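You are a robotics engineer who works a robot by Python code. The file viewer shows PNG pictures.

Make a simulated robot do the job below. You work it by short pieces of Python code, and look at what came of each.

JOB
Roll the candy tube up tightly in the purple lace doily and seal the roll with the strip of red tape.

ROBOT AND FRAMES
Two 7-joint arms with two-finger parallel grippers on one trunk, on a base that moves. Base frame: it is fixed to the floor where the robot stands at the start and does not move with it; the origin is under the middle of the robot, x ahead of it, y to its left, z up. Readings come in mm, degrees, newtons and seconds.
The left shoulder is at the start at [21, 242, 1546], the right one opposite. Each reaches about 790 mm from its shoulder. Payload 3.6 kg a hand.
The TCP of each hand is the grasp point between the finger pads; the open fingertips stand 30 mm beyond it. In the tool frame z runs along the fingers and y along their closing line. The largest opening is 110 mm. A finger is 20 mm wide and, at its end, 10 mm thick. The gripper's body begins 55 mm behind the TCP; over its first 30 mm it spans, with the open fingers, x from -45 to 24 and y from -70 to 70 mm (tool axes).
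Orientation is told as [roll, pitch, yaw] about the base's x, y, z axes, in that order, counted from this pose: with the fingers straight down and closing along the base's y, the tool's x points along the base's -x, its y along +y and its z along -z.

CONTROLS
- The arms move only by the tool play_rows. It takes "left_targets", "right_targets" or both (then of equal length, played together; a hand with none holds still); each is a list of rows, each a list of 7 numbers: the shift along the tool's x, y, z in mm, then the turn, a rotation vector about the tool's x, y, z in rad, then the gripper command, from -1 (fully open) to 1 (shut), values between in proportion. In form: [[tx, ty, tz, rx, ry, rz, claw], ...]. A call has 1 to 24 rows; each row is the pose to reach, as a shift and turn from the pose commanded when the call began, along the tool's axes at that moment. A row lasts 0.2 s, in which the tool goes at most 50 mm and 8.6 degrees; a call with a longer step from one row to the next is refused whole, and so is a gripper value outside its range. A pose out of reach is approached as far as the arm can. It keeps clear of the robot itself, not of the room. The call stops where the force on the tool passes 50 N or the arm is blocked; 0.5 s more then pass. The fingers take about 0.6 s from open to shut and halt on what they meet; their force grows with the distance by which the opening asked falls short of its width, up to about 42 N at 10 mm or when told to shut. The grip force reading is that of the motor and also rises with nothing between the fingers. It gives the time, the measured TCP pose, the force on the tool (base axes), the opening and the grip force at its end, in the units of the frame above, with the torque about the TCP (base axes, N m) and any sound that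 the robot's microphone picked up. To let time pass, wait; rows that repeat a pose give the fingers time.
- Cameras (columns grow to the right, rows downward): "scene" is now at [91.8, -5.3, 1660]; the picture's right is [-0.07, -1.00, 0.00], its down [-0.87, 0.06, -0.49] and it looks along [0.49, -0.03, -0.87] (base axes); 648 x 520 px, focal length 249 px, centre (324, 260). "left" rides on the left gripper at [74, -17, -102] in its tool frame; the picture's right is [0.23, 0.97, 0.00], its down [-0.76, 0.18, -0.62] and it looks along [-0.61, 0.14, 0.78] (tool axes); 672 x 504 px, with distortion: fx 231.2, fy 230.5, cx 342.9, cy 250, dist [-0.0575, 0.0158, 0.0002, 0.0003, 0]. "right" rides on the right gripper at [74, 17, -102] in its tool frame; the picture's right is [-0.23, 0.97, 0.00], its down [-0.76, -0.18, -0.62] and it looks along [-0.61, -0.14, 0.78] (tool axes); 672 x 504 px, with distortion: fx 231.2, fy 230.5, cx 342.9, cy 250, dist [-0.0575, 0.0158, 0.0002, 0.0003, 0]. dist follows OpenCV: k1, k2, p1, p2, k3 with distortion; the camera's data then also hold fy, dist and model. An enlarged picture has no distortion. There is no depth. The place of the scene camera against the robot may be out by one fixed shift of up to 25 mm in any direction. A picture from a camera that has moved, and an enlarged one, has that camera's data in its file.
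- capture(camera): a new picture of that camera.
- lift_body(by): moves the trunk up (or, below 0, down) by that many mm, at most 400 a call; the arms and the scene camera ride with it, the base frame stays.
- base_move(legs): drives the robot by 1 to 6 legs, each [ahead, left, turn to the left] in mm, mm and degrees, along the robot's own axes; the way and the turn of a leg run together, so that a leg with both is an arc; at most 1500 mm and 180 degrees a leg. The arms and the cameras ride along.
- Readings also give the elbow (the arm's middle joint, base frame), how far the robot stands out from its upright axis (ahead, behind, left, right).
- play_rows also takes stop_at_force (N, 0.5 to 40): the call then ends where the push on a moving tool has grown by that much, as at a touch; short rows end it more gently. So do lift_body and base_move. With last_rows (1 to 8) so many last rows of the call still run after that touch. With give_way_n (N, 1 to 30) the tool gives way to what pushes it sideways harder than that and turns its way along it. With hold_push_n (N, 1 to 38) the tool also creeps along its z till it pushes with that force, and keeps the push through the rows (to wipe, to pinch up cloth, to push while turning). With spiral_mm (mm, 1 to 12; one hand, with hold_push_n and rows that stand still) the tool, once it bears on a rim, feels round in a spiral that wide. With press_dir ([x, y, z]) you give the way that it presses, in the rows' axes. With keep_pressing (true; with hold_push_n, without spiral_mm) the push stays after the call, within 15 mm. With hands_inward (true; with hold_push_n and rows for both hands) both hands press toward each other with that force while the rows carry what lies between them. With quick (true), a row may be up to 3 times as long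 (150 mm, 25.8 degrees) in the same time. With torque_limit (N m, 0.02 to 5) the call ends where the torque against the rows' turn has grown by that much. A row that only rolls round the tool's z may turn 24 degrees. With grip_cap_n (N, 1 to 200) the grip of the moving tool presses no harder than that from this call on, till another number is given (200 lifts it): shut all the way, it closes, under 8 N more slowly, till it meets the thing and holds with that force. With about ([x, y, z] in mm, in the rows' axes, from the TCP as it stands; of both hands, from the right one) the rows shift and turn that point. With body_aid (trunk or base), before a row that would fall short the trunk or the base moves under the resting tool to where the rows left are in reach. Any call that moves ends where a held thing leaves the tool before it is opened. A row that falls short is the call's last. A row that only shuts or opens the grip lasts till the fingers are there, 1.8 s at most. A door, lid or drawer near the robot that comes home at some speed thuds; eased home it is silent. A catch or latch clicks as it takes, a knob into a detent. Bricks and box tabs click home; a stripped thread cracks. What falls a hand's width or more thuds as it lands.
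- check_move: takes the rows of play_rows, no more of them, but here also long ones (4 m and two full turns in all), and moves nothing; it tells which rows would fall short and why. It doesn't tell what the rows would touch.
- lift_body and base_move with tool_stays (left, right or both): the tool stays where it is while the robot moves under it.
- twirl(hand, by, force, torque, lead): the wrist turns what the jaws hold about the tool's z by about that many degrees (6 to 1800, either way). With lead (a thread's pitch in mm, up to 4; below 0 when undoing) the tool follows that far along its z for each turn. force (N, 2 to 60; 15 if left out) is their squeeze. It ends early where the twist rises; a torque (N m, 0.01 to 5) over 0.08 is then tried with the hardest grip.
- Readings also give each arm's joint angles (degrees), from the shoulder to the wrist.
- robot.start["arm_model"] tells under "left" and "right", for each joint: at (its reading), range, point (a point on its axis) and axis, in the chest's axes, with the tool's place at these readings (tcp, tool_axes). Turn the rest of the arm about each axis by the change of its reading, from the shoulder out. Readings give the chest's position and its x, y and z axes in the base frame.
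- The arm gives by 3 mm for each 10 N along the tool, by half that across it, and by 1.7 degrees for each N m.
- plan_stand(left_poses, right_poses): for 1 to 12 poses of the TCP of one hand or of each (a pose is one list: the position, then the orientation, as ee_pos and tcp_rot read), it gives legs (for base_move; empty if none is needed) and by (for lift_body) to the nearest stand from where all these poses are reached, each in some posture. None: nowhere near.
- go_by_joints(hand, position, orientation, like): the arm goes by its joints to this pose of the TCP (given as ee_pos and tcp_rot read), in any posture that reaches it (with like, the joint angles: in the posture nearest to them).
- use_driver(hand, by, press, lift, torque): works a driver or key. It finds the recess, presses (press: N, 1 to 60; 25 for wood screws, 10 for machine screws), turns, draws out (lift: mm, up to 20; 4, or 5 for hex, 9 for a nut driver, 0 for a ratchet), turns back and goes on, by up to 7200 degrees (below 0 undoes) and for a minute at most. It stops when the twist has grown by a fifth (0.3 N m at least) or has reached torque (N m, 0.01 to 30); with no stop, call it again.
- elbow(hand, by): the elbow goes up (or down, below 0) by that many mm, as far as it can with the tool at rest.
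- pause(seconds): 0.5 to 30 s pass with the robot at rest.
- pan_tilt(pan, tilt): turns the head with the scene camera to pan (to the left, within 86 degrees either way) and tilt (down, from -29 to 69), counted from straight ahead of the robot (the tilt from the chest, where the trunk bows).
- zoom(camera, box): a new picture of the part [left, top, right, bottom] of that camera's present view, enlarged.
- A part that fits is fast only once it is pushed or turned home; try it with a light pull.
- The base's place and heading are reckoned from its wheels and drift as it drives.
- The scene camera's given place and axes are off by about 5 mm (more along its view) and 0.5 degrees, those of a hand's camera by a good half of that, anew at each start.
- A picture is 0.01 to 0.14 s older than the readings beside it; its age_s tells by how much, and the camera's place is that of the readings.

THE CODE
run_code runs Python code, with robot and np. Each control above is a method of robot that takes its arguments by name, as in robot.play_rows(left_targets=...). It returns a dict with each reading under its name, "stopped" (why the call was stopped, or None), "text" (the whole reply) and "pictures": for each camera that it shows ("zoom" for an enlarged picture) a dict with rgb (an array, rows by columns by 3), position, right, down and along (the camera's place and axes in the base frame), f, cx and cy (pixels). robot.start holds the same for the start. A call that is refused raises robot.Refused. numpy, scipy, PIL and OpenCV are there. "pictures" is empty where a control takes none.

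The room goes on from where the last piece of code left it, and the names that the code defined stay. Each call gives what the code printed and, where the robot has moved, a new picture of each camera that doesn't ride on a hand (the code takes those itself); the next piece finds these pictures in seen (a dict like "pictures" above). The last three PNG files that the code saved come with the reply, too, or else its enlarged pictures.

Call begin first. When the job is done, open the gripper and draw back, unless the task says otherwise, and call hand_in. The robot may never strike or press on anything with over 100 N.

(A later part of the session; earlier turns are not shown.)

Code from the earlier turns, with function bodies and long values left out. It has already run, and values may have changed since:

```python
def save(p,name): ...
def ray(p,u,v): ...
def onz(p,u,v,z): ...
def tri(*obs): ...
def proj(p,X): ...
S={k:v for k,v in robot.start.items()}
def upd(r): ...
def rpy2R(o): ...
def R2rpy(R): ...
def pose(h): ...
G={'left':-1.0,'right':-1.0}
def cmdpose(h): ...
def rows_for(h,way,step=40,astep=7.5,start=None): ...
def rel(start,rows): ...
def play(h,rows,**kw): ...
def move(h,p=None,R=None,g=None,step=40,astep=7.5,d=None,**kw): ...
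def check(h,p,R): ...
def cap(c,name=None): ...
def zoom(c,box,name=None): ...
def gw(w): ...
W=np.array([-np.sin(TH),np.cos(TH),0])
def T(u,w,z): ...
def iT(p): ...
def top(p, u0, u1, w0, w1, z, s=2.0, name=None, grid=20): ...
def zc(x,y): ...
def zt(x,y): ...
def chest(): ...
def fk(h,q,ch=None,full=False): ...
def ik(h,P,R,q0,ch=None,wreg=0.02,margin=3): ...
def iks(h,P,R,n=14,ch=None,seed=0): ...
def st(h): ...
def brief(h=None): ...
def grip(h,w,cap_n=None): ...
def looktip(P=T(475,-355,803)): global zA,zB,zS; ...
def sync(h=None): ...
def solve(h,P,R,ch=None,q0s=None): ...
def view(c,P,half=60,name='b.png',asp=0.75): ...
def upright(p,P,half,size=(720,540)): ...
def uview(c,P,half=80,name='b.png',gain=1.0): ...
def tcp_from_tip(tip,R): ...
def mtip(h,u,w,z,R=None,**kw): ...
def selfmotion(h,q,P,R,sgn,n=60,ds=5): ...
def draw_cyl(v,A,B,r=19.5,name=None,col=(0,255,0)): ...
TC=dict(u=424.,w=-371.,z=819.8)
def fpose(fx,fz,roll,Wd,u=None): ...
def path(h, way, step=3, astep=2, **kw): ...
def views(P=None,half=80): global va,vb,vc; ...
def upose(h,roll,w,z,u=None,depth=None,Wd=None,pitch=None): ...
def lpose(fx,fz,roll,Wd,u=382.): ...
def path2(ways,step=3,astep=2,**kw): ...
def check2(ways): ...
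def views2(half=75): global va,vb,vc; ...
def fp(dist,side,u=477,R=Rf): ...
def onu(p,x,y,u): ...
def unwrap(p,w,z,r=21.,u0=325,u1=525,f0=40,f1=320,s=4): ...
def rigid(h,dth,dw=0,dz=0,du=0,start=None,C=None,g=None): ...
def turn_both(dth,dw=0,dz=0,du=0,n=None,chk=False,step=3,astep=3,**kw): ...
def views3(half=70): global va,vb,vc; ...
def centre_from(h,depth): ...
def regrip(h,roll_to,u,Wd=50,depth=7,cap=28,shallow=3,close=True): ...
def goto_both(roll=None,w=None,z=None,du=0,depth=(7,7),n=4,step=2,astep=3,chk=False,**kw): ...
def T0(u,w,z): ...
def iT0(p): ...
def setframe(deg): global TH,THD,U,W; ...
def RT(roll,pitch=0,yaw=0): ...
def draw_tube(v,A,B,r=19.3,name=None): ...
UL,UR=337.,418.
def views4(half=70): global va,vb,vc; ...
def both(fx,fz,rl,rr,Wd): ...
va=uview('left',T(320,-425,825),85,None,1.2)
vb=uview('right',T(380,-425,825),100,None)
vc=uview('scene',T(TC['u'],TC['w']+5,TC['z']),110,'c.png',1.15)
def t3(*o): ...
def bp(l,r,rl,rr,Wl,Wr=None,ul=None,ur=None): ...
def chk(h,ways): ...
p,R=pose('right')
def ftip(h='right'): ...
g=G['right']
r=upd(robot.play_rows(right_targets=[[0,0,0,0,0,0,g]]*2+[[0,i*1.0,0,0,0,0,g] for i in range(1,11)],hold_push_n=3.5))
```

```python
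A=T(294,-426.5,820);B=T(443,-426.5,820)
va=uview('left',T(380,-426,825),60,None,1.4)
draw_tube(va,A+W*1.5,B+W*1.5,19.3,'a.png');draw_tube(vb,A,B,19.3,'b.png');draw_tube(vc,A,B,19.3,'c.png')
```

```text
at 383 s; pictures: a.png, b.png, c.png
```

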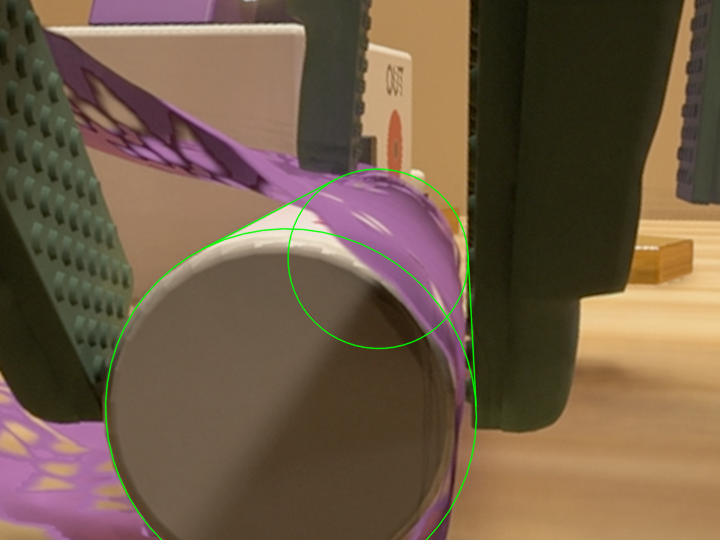

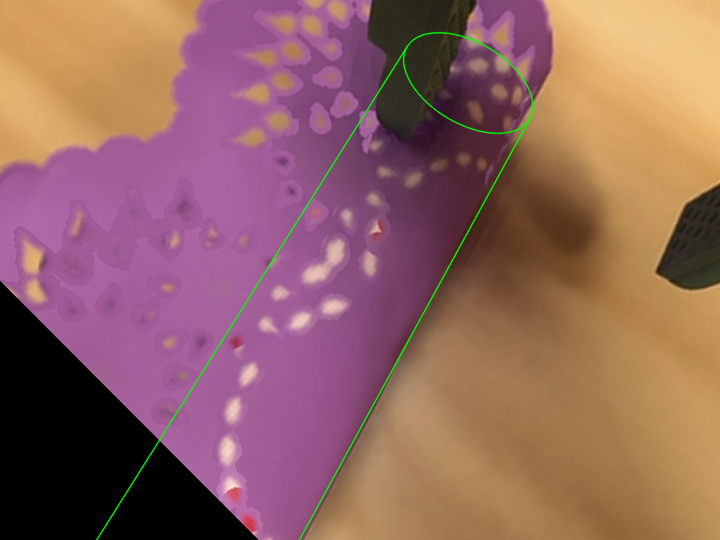

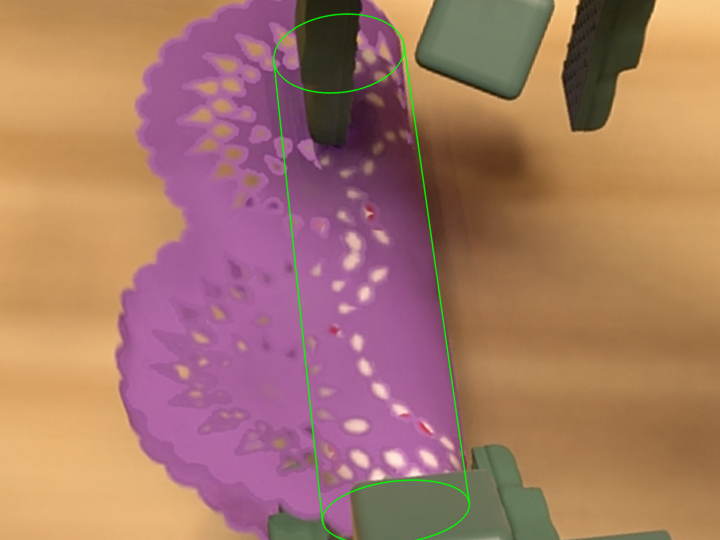

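```python
TC['w']=-426.
g=G['right']
r=upd(robot.play_rows(right_targets=[[0,0,0,0,0,0,g]]*5,hold_push_n=7)); sync('right'); print(ftip())
grip('left',56,200); sync('left')
wl=[lpose(27,-4,0,58,u=290),lpose(27,6,0,58,u=280),lpose(27,30,0,60,u=276),lpose(27,52,4,62,u=284),lpose(26,56,8,62,u=310),lpose(26,48,8,62,u=UL)]
chk('left',wl)
path('left',wl,step=6,astep=4)
brief();views4(80)
```

```text
[ 417.4 -423.7  839.8]
left T [ 284.8 -426.4  843.8] rot [-0.3, -50.4, 20.9] F [ 0.5 -0.4 -1.1] w 56.1 gf 0.1 q [  41.    3.  -93.   95.   22. -114.  130.] elb [ 142. -139.  990.]
every row is in reach
left T [ 314.9 -433.5  889.2] rot [12.5, -49.3, 10.7] F [-0.  -0.4  0.2] w 62.0 gf 0.0 q [  43.   -2.  -86.   94.   29. -124.  121.] elb [ 156. -164. 1001.]
left T [ 314.9 -433.5  889.2] rot [12.5, -49.3, 10.7] F [-0.  -0.4  0.2] w 62.0 gf 0.0 q [  43.   -2.  -86.   94.   29. -124.  121.] elb [ 156. -164. 1001.]
right T [ 418.7 -457.5  867.2] rot [4.4, -0.2, 20.4] F [-1.2  1.2  5.1] w 62.3 gf 0.5 q [  56.   16.  -60.   75.   87. -110.   83.] elb [ 208. -669. 1059.]
at 394 s; pictures: scene, a.png, b.png, c.png
```

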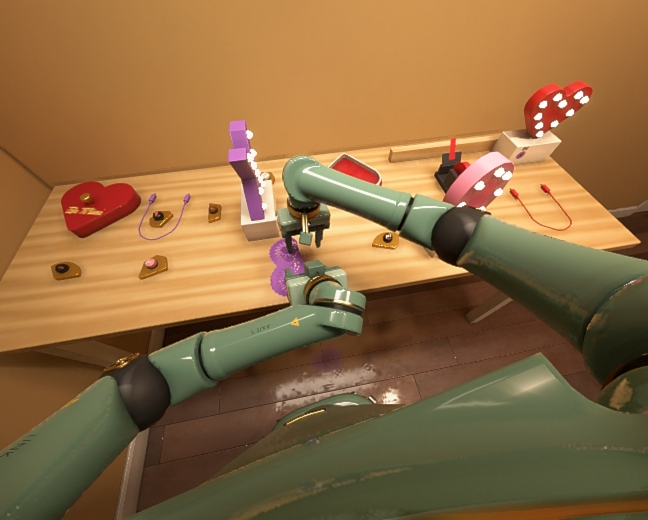

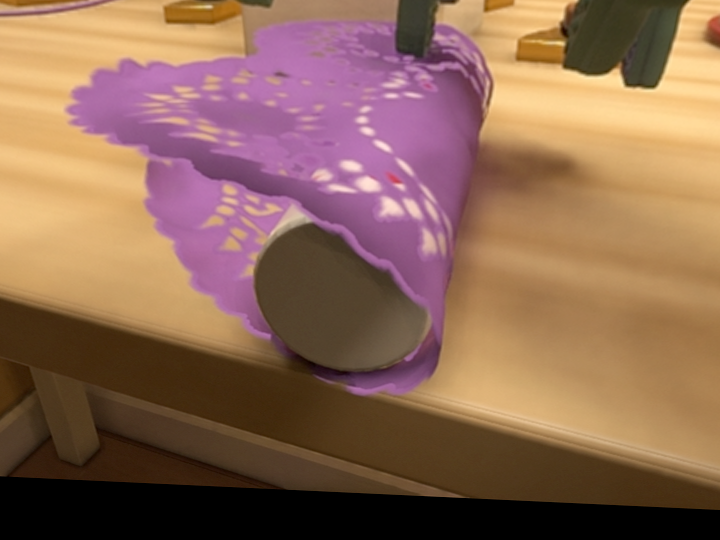

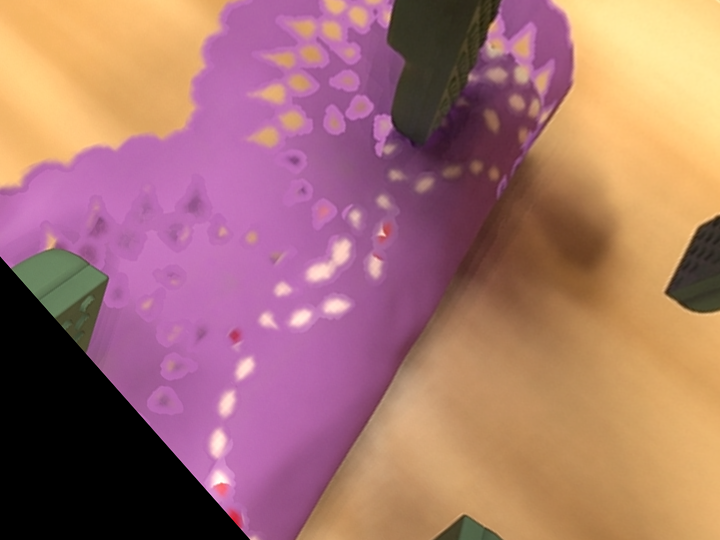

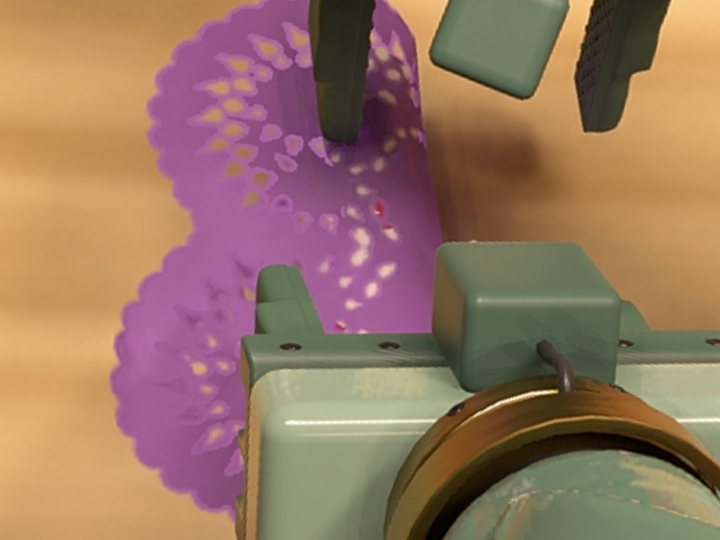

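```python
cx=onu(va,343,292,294);print(cx)
wl=[lpose(28,32,8,64,u=UL),lpose(31,21,8,66,u=UL),lpose(29,9,8,62,u=UL),lpose(24,2,8,56,u=UL),lpose(21.5,-2,8,52,u=UL)]
path('left',wl,step=2.5,astep=4)
brief();views4(80)
```

```text
[ 294.         -424.20815686  826.86722276]
left T [ 314.8 -435.4  841.3] rot [12.2, -49.4, 11.0] F [0.1 0.4 1.4] w 51.7 gf 0.6 q [  43.   -2.  -92.   86.   25. -114.  124.] elb [ 152. -163.  997.]
left T [ 314.8 -435.4  841.3] rot [12.2, -49.4, 11.0] F [0.1 0.4 1.4] w 51.7 gf 0.6 q [  43.   -2.  -92.   86.   25. -114.  124.] elb [ 152. -163.  997.]
right T [ 418.2 -457.1  867.8] rot [4.4, -0.1, 20.4] F [-1.  -0.4  6.3] w 62.3 gf 1.0 q [  56.   16.  -60.   75.   87. -110.   83.] elb [ 208. -669. 1059.]
at 399 s; pictures: scene, a.png, b.png, c.png
```

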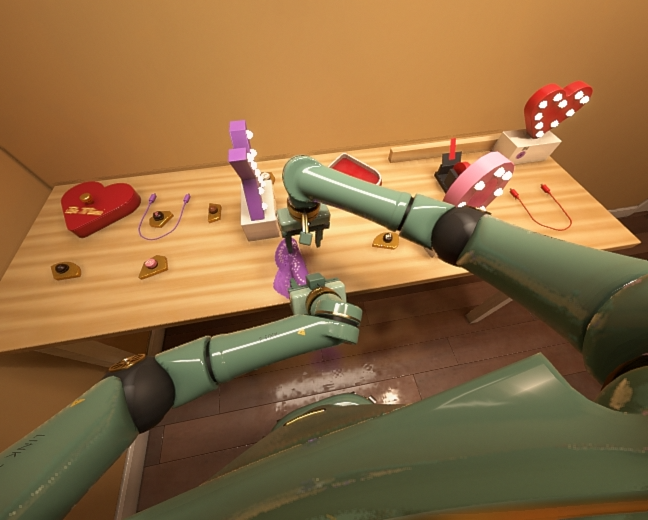

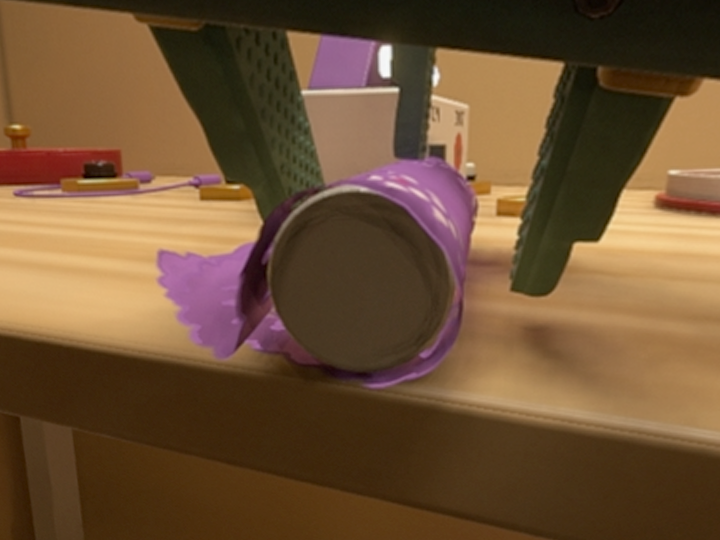

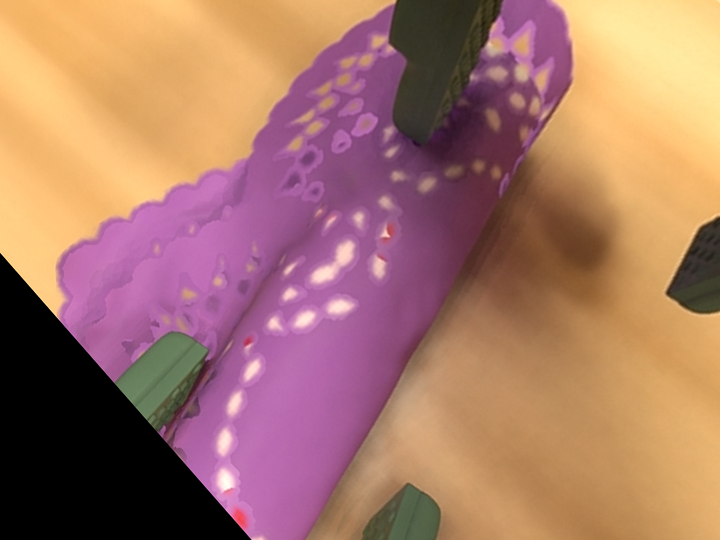

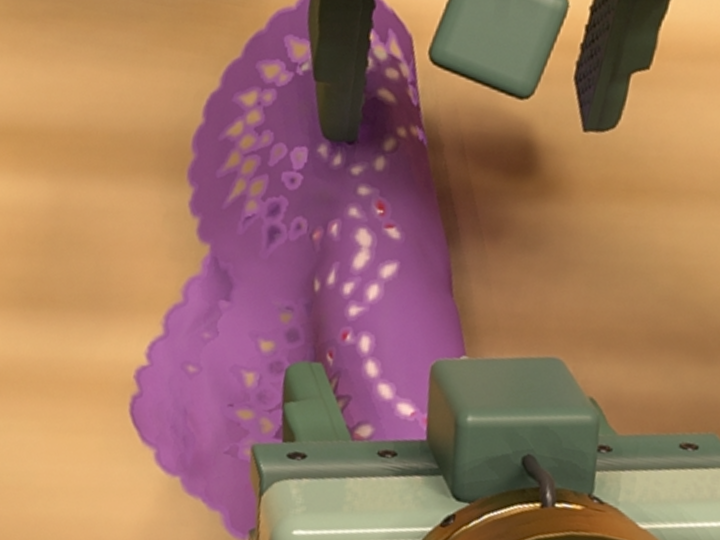

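```python
print(onu(va,362,281,294), onu(va,270,281,294),onu(va,455,281,294))
path('left',[upose('left',10,-425.7,820,u=UL,depth=6,Wd=43)],step=1.5,astep=2)
grip('left',0,26); r=upd(robot.pause(seconds=0.8)); sync('left')
brief(); print(centre_from('left',6)); views4(70)
```

```text
[ 294.         -428.04892983  822.28614731] [ 294.         -409.57735494  821.26267144] [ 294.         -445.33254215  823.24380037]
left T [ 314.9 -430.   839.9] rot [15.4, -48.7, 8.8] F [-0.4 -0.6  0.4] w 42.9 gf 0.4 q [  43.   -2.  -91.   86.   26. -116.  122.] elb [ 147. -165.  996.]
left T [ 314.9 -430.1  839.8] rot [15.2, -48.7, 8.7] F [ 0.4 -0.8  0.6] w 40.3 gf 24.4 q [  43.   -2.  -91.   86.   26. -116.  122.] elb [ 147. -165.  996.]
left T [ 314.8 -430.1  839.8] rot [15.2, -48.7, 8.7] F [-0.3  0.1  0.3] w 40.3 gf 23.6 q [  43.   -2.  -91.   86.   26. -116.  122.] elb [ 147. -165.  996.]
right T [ 418.3 -457.2  867.8] rot [4.3, -0.2, 20.4] F [-0.2 -0.7  5.2] w 62.3 gf 0.2 q [  56.   16.  -60.   75.   87. -110.   83.] elb [ 208. -669. 1059.]
(array([ 337.7, -426.6,  819.1]), np.float64(10.0))
at 402 s; pictures: scene, a.png, b.png, c.png
```

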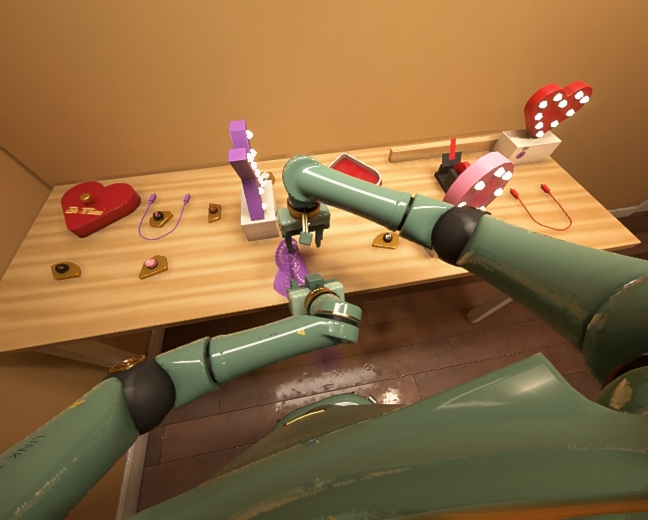

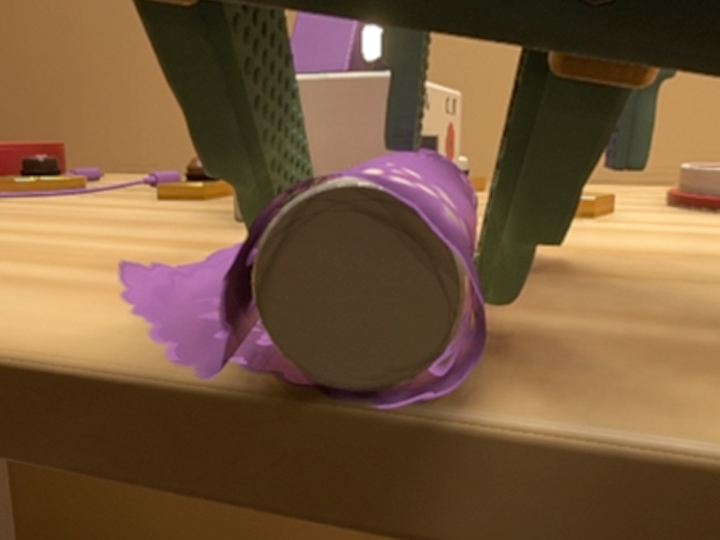

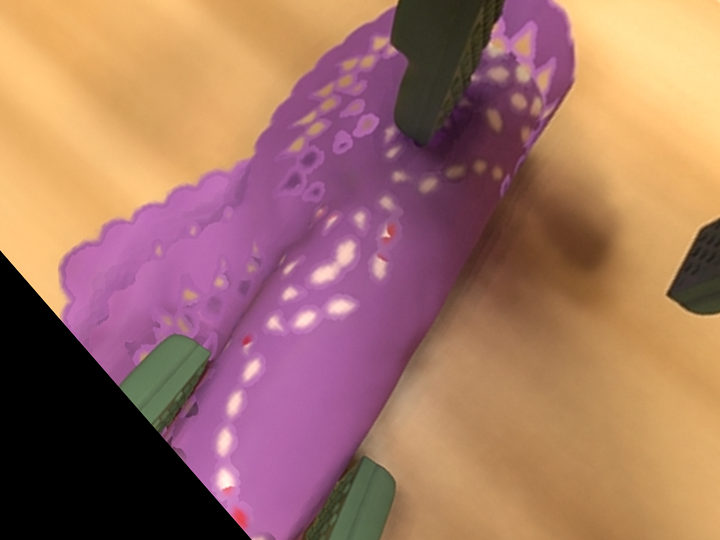

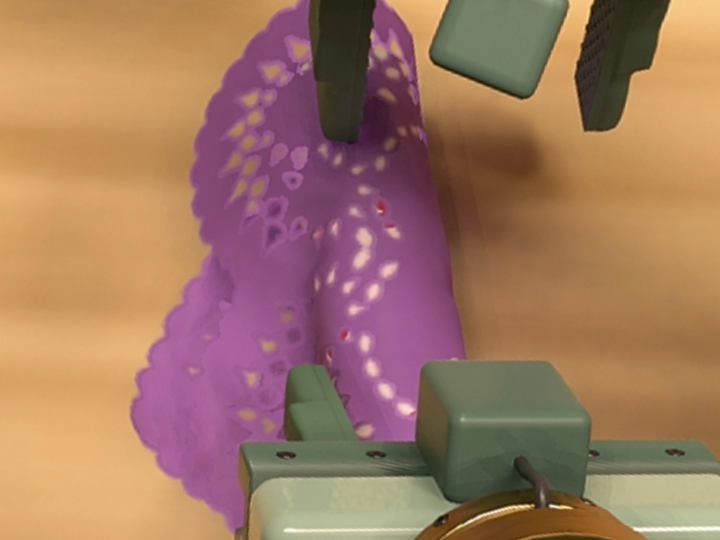

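```python
TC['w']=-425.3
way=[]
for ph,rr,ro,Wd in[(10,20.4,4,62),(25,20.7,5,62),(40,20.9,7,62),(55,21,9,60),(70,21,10,56),(80,21,10,54)]:
    way.append(fpose(rr*np.sin(np.radians(ph)),rr*np.cos(np.radians(ph)),ro,Wd,u=UR))
way.append(fpose(21.8,-2.5,10,52,u=UR))
for k in (way[:3],way[3:5],way[5:]):
    path('right',k,step=2,astep=2); print(ftip(),S['left_force'])
views4(70)
```

```text
right T [ 420.  -444.4  861.9] rot [7.2, -0.3, 20.7] F [-0.5 -1.4  8. ] w 62.6 gf 0.1 q [  55.   15.  -59.   74.   86. -106.   81.] elb [ 202. -665. 1057.]
[ 420.  -409.6  836.1] [-0.5, 2.8, 2.5]
right T [ 417.5 -436.7  848.9] rot [9.8, 0.2, 20.5] F [0.1 1.5 0.9] w 55.6 gf 0.7 q [  53.   14.  -59.   72.   85. -102.   77.] elb [ 199. -662. 1049.]
[ 417.4 -404.2  824.1] [-0.7, -0.7, 2.5]
right T [ 419.2 -434.1  839.5] rot [9.7, -0.2, 20.5] F [ 0.2 -0.4  0.1] w 53.0 gf 0.0 q [  53.   14.  -59.   71.   83. -100.   76.] elb [ 199. -655. 1045.]
[ 419.3 -402.9  814.4] [0.4, 0.1, 2.2]
at 408 s; pictures: scene, a.png, b.png, c.png
```

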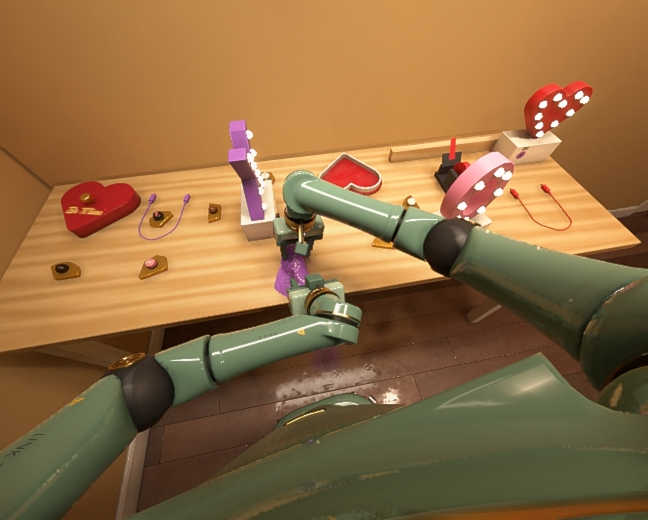

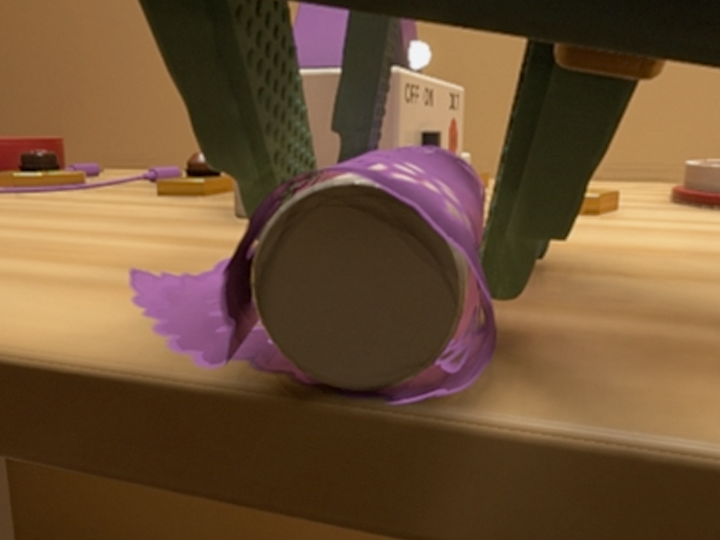

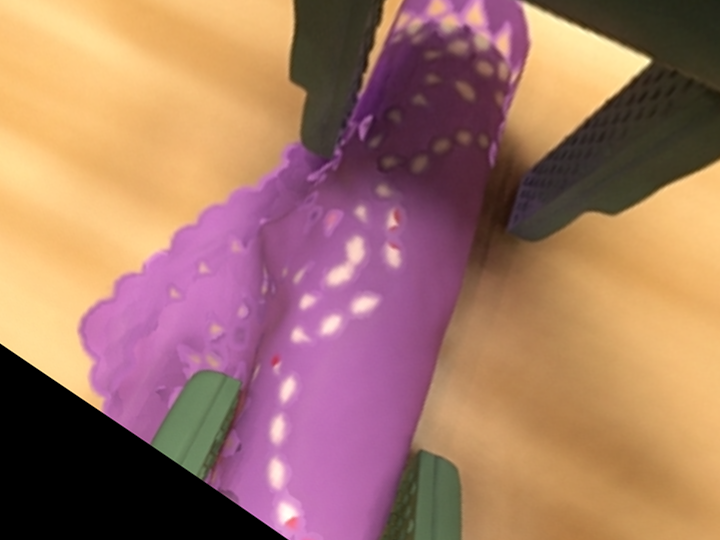

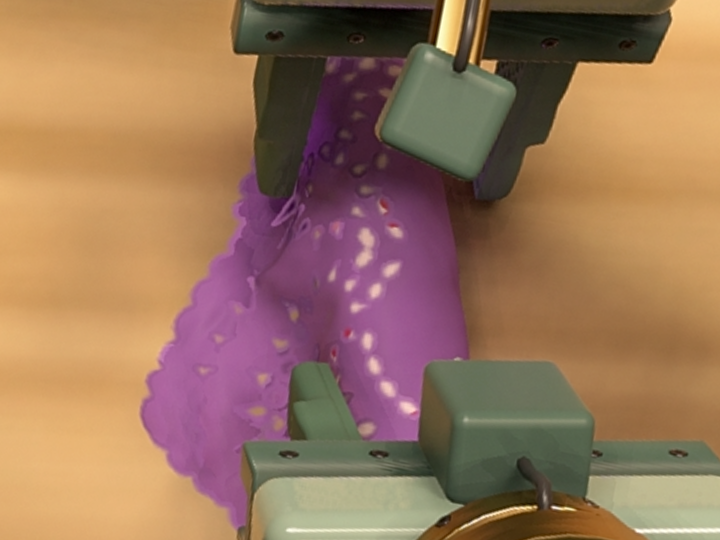

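```python
path('right',[upose('right',10,-424.5,820,u=UR,depth=8,Wd=43)],step=1.5,astep=2)
grip('right',0,26); r=upd(robot.pause(seconds=0.8)); sync()
brief(); print(centre_from('left',6),centre_from('right',8)); views4(70)
```

```text
right T [ 418.3 -429.1  838.5] rot [9.7, -0.1, 20.5] F [0.2 0.6 0.7] w 43.2 gf 0.0 q [  53.   13.  -59.   70.   82. -100.   76.] elb [ 199. -650. 1046.]
right T [ 418.5 -429.2  838.5] rot [9.9, 0.0, 20.6] F [-1.1  0.1  0.1] w 40.1 gf 24.2 q [  53.   13.  -59.   70.   83. -100.   76.] elb [ 199. -650. 1046.]
left T [ 315.5 -430.8  840.5] rot [15.3, -48.8, 8.7] F [ 0.3 -0.   2.2] w 39.9 gf 23.5 q [  43.   -2.  -92.   86.   26. -116.  123.] elb [ 152. -166.  999.]
right T [ 418.5 -429.4  838.6] rot [9.9, 0.0, 20.6] F [-0.4  0.4  0. ] w 40.1 gf 24.3 q [  53.   13.  -59.   70.   83. -100.   76.] elb [ 199. -650. 1046.]
(array([ 338.5, -427.2,  819.8]), np.float64(10.0)) (array([ 418.5, -425.6,  816.9]), np.float64(9.9))
at 411 s; pictures: scene, a.png, b.png, c.png
```

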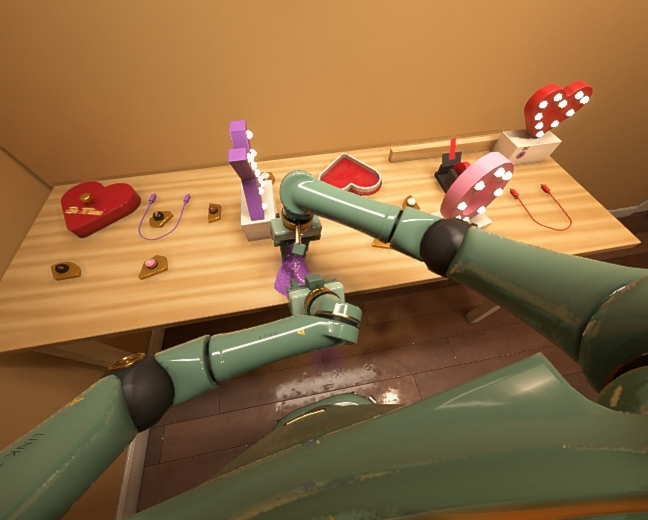

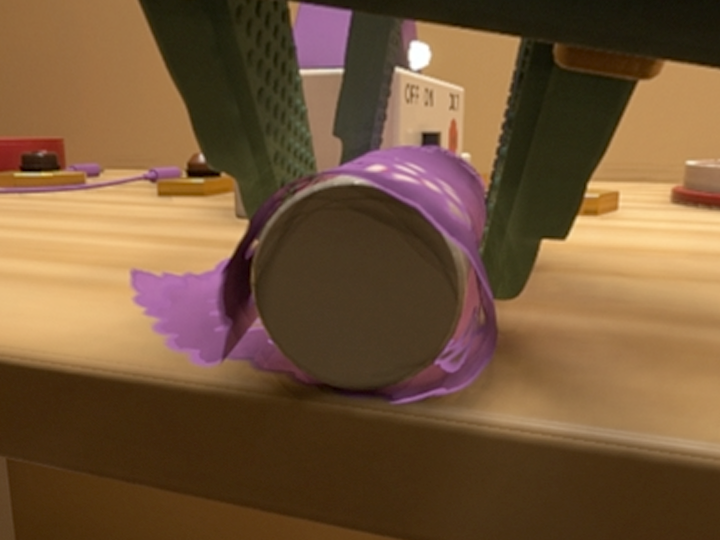

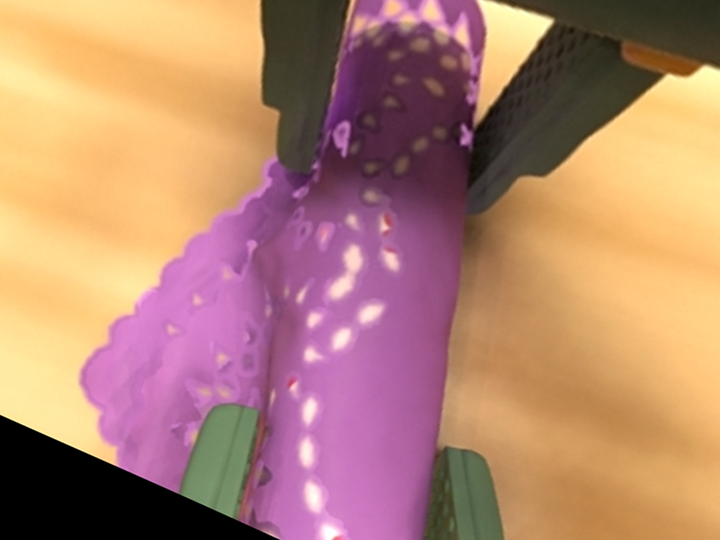

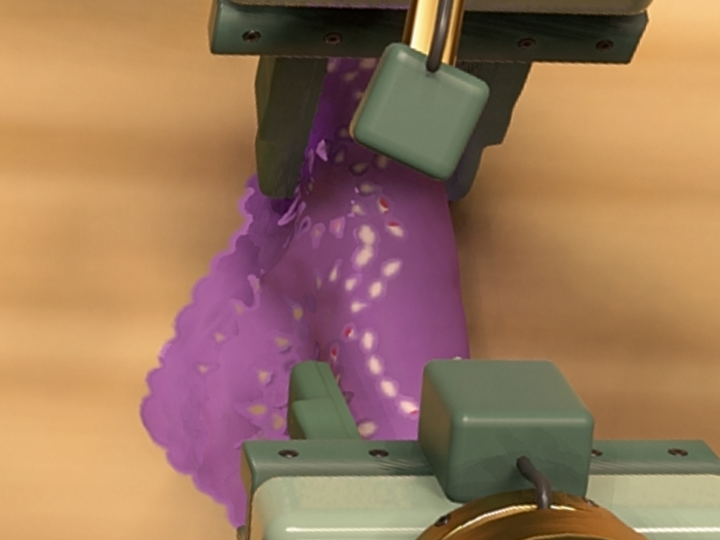

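```python
grip('right',43,200); sync('right')
p,R=cmdpose('right'); move('right',p-5.5*R[:,2],R,step=2)
grip('right',0,26); r=upd(robot.pause(seconds=0.8)); sync()
cl,cr=centre_from('left',6),centre_from('right',5.5); print(cl,cr)
TC['w']=(cl[0][1]+cr[0][1])/2; TC['z']=820.
turn_both(-50,dw=10,dz=28,du=8,chk=True)
turn_both(-55,dw=10,dz=28,du=8,chk=True)
turn_both(-60,dw=0,dz=28,du=8,chk=True)
```

```text
right T [ 419.9 -428.4  838.3] rot [9.9, 0.0, 20.6] F [-0.1 -0.4 -0.6] w 43.1 gf 0.1 q [  53.   12.  -59.   70.   82. -100.   75.] elb [ 199. -650. 1046.]
right T [ 418.8 -428.7  844.4] rot [9.9, 0.0, 20.6] F [-0.6  0.  -0.5] w 43.1 gf 0.1 q [  53.   13.  -59.   70.   83. -101.   76.] elb [ 201. -652. 1046.]
right T [ 418.6 -428.6  844.2] rot [9.9, 0.0, 20.6] F [-0.6  0.4  0.4] w 40.2 gf 24.5 q [  53.   13.  -59.   70.   83. -101.   76.] elb [ 201. -652. 1046.]
(array([ 338.5, -427.1,  819.7]), np.float64(10.1)) (array([ 418.6, -424.5,  819.9]), np.float64(9.9))
right hand would fall short: row 8 (row 8: joint 2 at its end (1 is at the shoulder); short by 4.0 mm and 5.0 degrees; the last pose is in reach with the trunk moved by -100.0 mm; with body_aid the robot looks for a place from which the rows are in reach)
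right hand would fall short: row 8, 9 (row 8: joint 2 at its end (1 is at the shoulder); short by 4.0 mm and 3.0 degrees; the last pose is in reach with the trunk moved by -150.0 mm; with body_aid the robot looks for a place from which the rows are in reach)
right hand would fall short: row 9, 10 (row 9: joint 2 at its end (1 is at the shoulder); short by 4.0 mm and 7.0 degrees; the last pose is in reach with the trunk moved by -150.0 mm; with body_aid the robot looks for a place from which the rows are in reach)
at 414 s; pictures: scene
```

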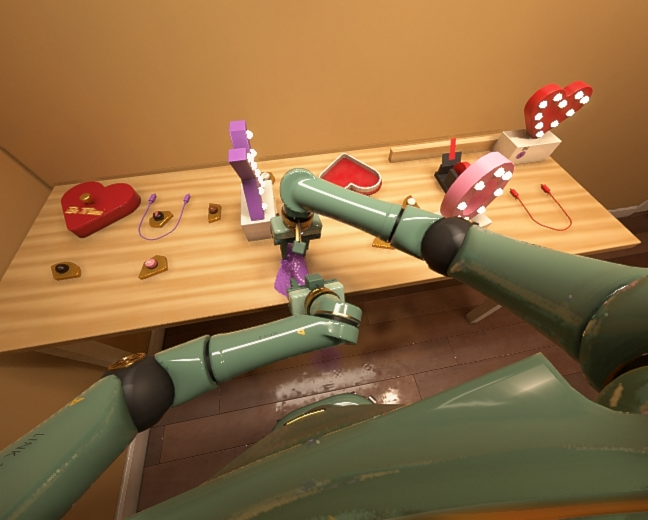

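```python
for dth,dw,du in[(-50,-25,12),(-55,-40,15),(-60,-40,15),(-60,-60,15),(-70,-60,15)]:
    print(dth,dw,du); turn_both(dth,dw=dw,dz=28,du=du,chk=True)
```

```text
-50 -25 12
every row is in reach
-55 -40 15
every row is in reach
-60 -40 15
right hand would fall short: row 10 (row 10: joint 2 at its end (1 is at the shoulder); short by 4.0 mm and 6.0 degrees; the last pose is in reach with the trunk moved by -100.0 mm; with body_aid the robot looks for a place from which the rows are in reach)
-60 -60 15
right hand would fall short: row 10 (row 10: joint 2 at its end (1 is at the shoulder); short by 2.0 mm and 3.0 degrees; the last pose is in reach with the trunk moved by -100.0 mm; with body_aid the robot looks for a place from which the rows are in reach)
-70 -60 15
right hand would fall short: row 10, 11 (row 10: the arm is stretched; short by 5.0 mm and 8.0 degrees; the last pose is in reach with the trunk moved by -150.0 mm; with body_aid the robot looks for a place from which the rows are in reach)
at 414 s; pictures: scene
```

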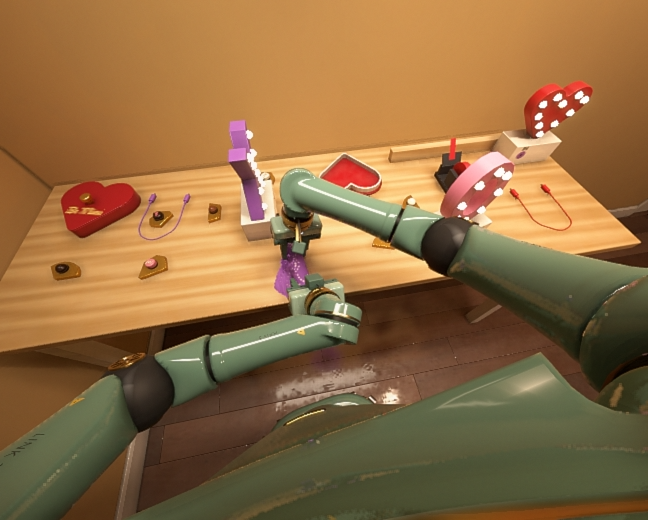

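```python
turn_both(-4,dw=-12,dz=26,du=8,n=3,step=3)
print(centre_from('left',6),centre_from('right',5.5),TC); views4(80)
```

```text
left T [ 321.3 -439.3  867.6] rot [9.2, -49.3, 13.2] F [-1.9 -0.  -0.5] w 39.8 gf 23.0 q [  44.   -2.  -88.   89.   27. -116.  122.] elb [ 157. -165. 1003.]
right T [ 427.1 -439.1  869.4] rot [6.0, -0.1, 20.4] F [ 1.5  0.7 -0.9] w 40.2 gf 24.5 q [  56.   13.  -60.   72.   87. -108.   82.] elb [ 212. -655. 1064.]
(array([ 344.2, -437.3,  846.7]), np.float64(6.0)) (array([ 427.1, -436.5,  845. ]), np.float64(6.0)) {'u': 376.5, 'w': np.float64(-437.8), 'z': 846.0}
at 417 s; pictures: scene, a.png, b.png, c.png
```

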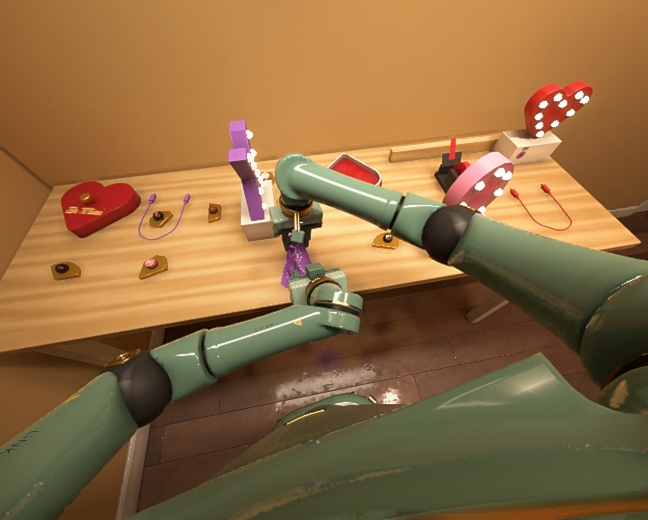

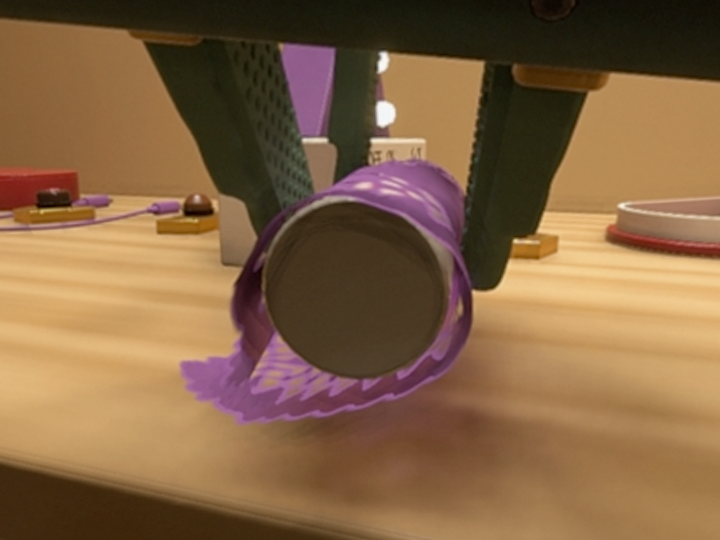

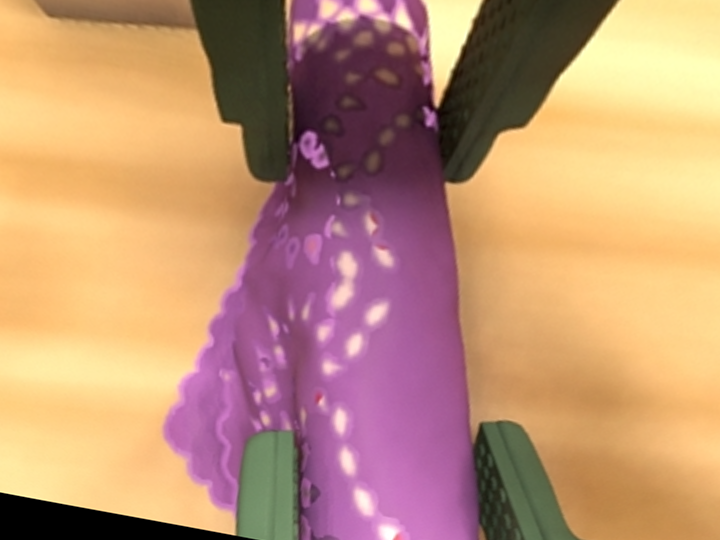

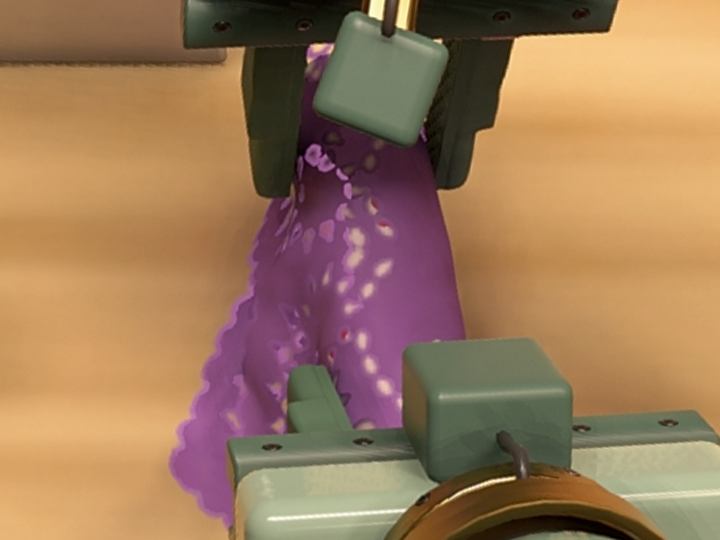

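```python
va=uview('left',T(340,TC['w']+22,TC['z']-22),32,'a.png',1.5)
vb=uview('right',T(355,TC['w']+28,TC['z']-15),45,'b.png',1.2)
vc=uview('scene',T(350,TC['w']+25,TC['z']-15),55,'c.png',1.2)
for q in[(360,270)]: print(onu(va,*q,340))
```

```text
[ 340.  -415.8  824. ]
at 417 s; pictures: a.png, b.png, c.png
```

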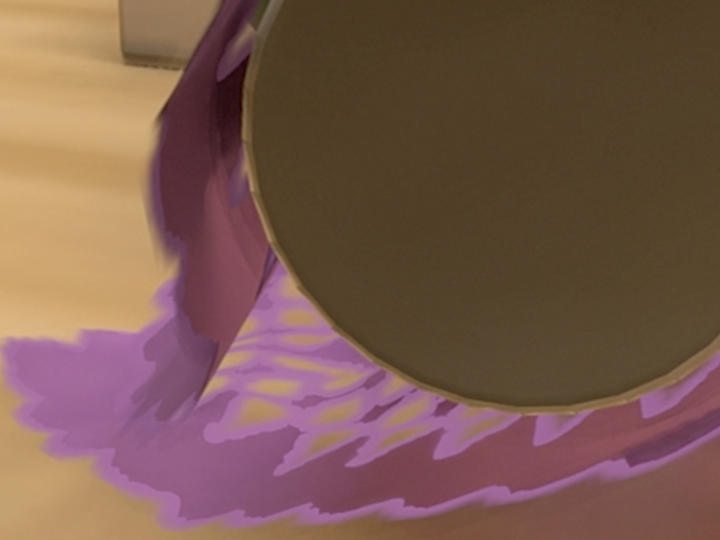

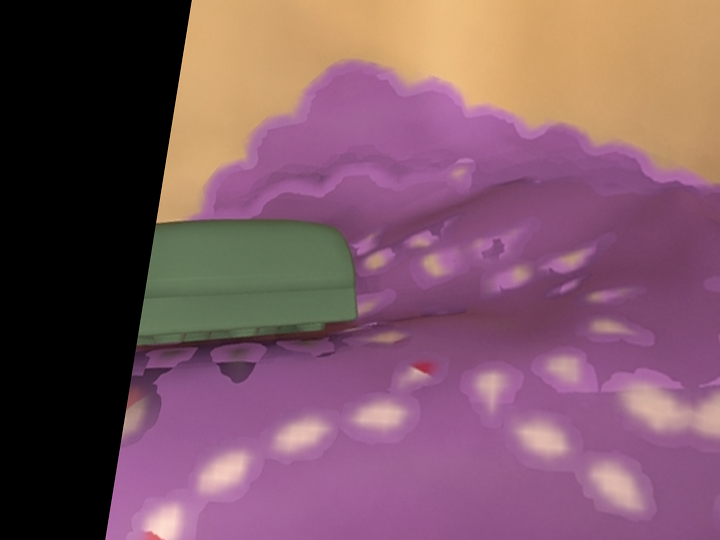

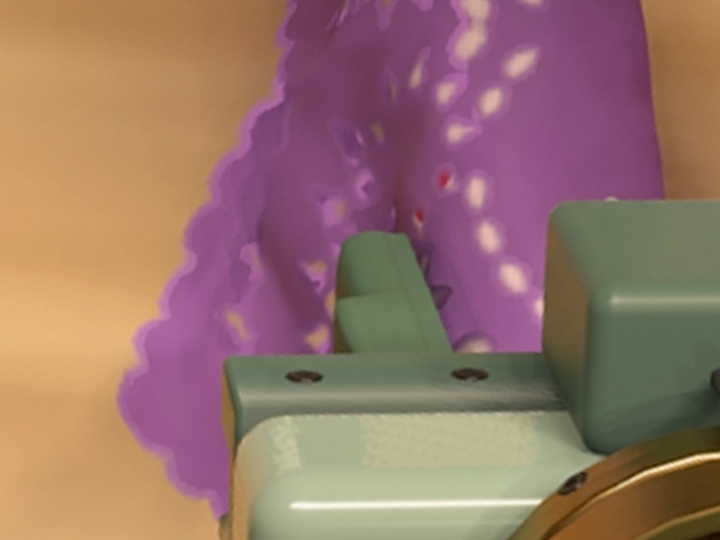

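```python
grip('right',0,36); sync('right')
cl=centre_from('left',6)[0]; print(cl)
grip('left',42.5,200); sync('left')
way=[upose('left',r_,cl[1],cl[2]-0.5,u=cl[0],depth=d_,Wd=42.5) for r_,d_ in[(0,8),(-8,10),(-16,10),(-24,10),(-32,10)]]
chk('left',way)
path('left',way,step=3,astep=2.5); brief()
views4(70)
```

```text
right T [ 426.8 -439.3  869. ] rot [6.1, -0.2, 20.4] F [ 2.5  1.9 -2. ] w 39.9 gf 32.6 q [  56.   14.  -60.   72.   87. -108.   82.] elb [ 211. -655. 1062.]
[ 344.  -437.3  846.3]
left T [ 322.7 -439.5  865.7] rot [9.4, -49.7, 13.0] F [0.1 1.  0.5] w 42.8 gf 0.0 q [  44.   -2.  -89.   89.   27. -116.  122.] elb [ 157. -165. 1003.]
every row is in reach
left T [ 321.5 -429.7  860.7] rot [-43.9, -40.3, 52.6] F [-0.9  0.9 -0.5] w 42.8 gf 0.2 q [ 46.  14. -93. 101.   7. -81. 142.] elb [ 161.  -75. 1009.]
left T [ 321.5 -429.7  860.7] rot [-43.9, -40.3, 52.6] F [-0.9  0.9 -0.5] w 42.8 gf 0.2 q [ 46.  14. -93. 101.   7. -81. 142.] elb [ 161.  -75. 1009.]
right T [ 426.  -438.6  869.7] rot [5.8, -0.1, 20.5] F [ 0.6 -0.2 -1.5] w 39.9 gf 32.4 q [  56.   14.  -60.   72.   87. -108.   82.] elb [ 210. -657. 1057.]
at 422 s; pictures: scene, a.png, b.png, c.png
```

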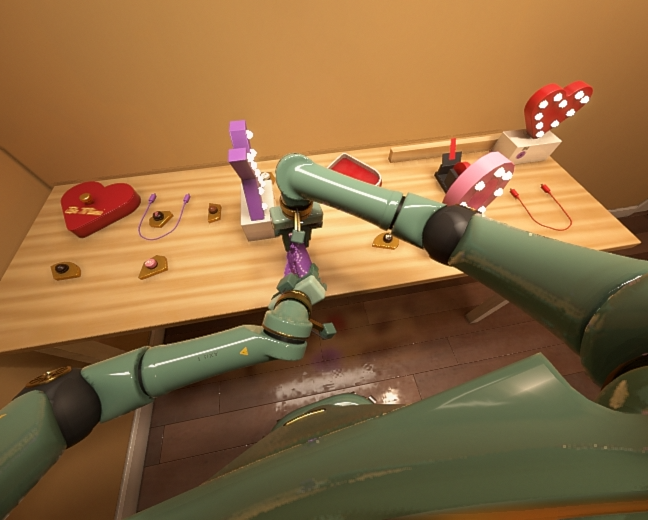

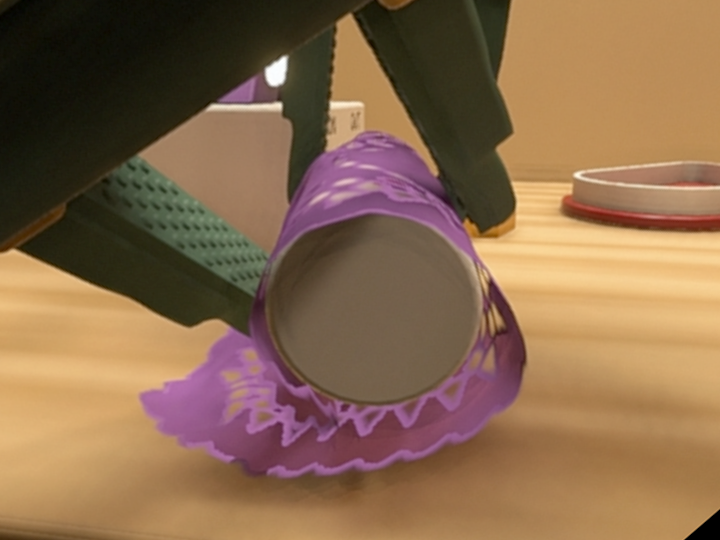

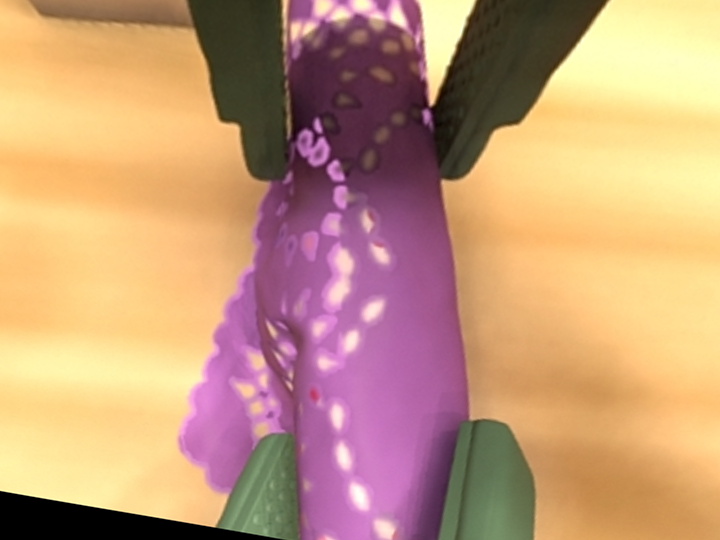

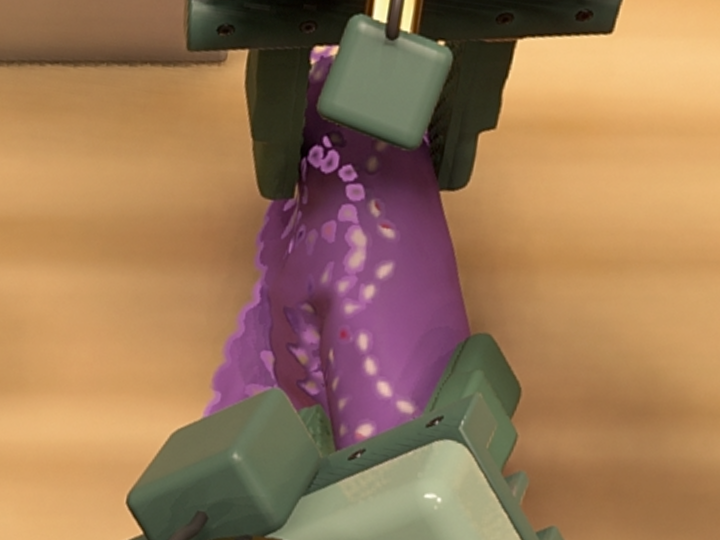

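```python
va=uview('left',T(350,TC['w']+10,TC['z']-22),40,'a.png',1.5)
vb=uview('right',T(392,TC['w']+22,TC['z']-8),42,'b.png',1.3)
vc=uview('scene',T(392,TC['w']+22,TC['z']-8),50,'c.png',1.3)
```

```text
at 422 s; pictures: a.png, b.png, c.png
```

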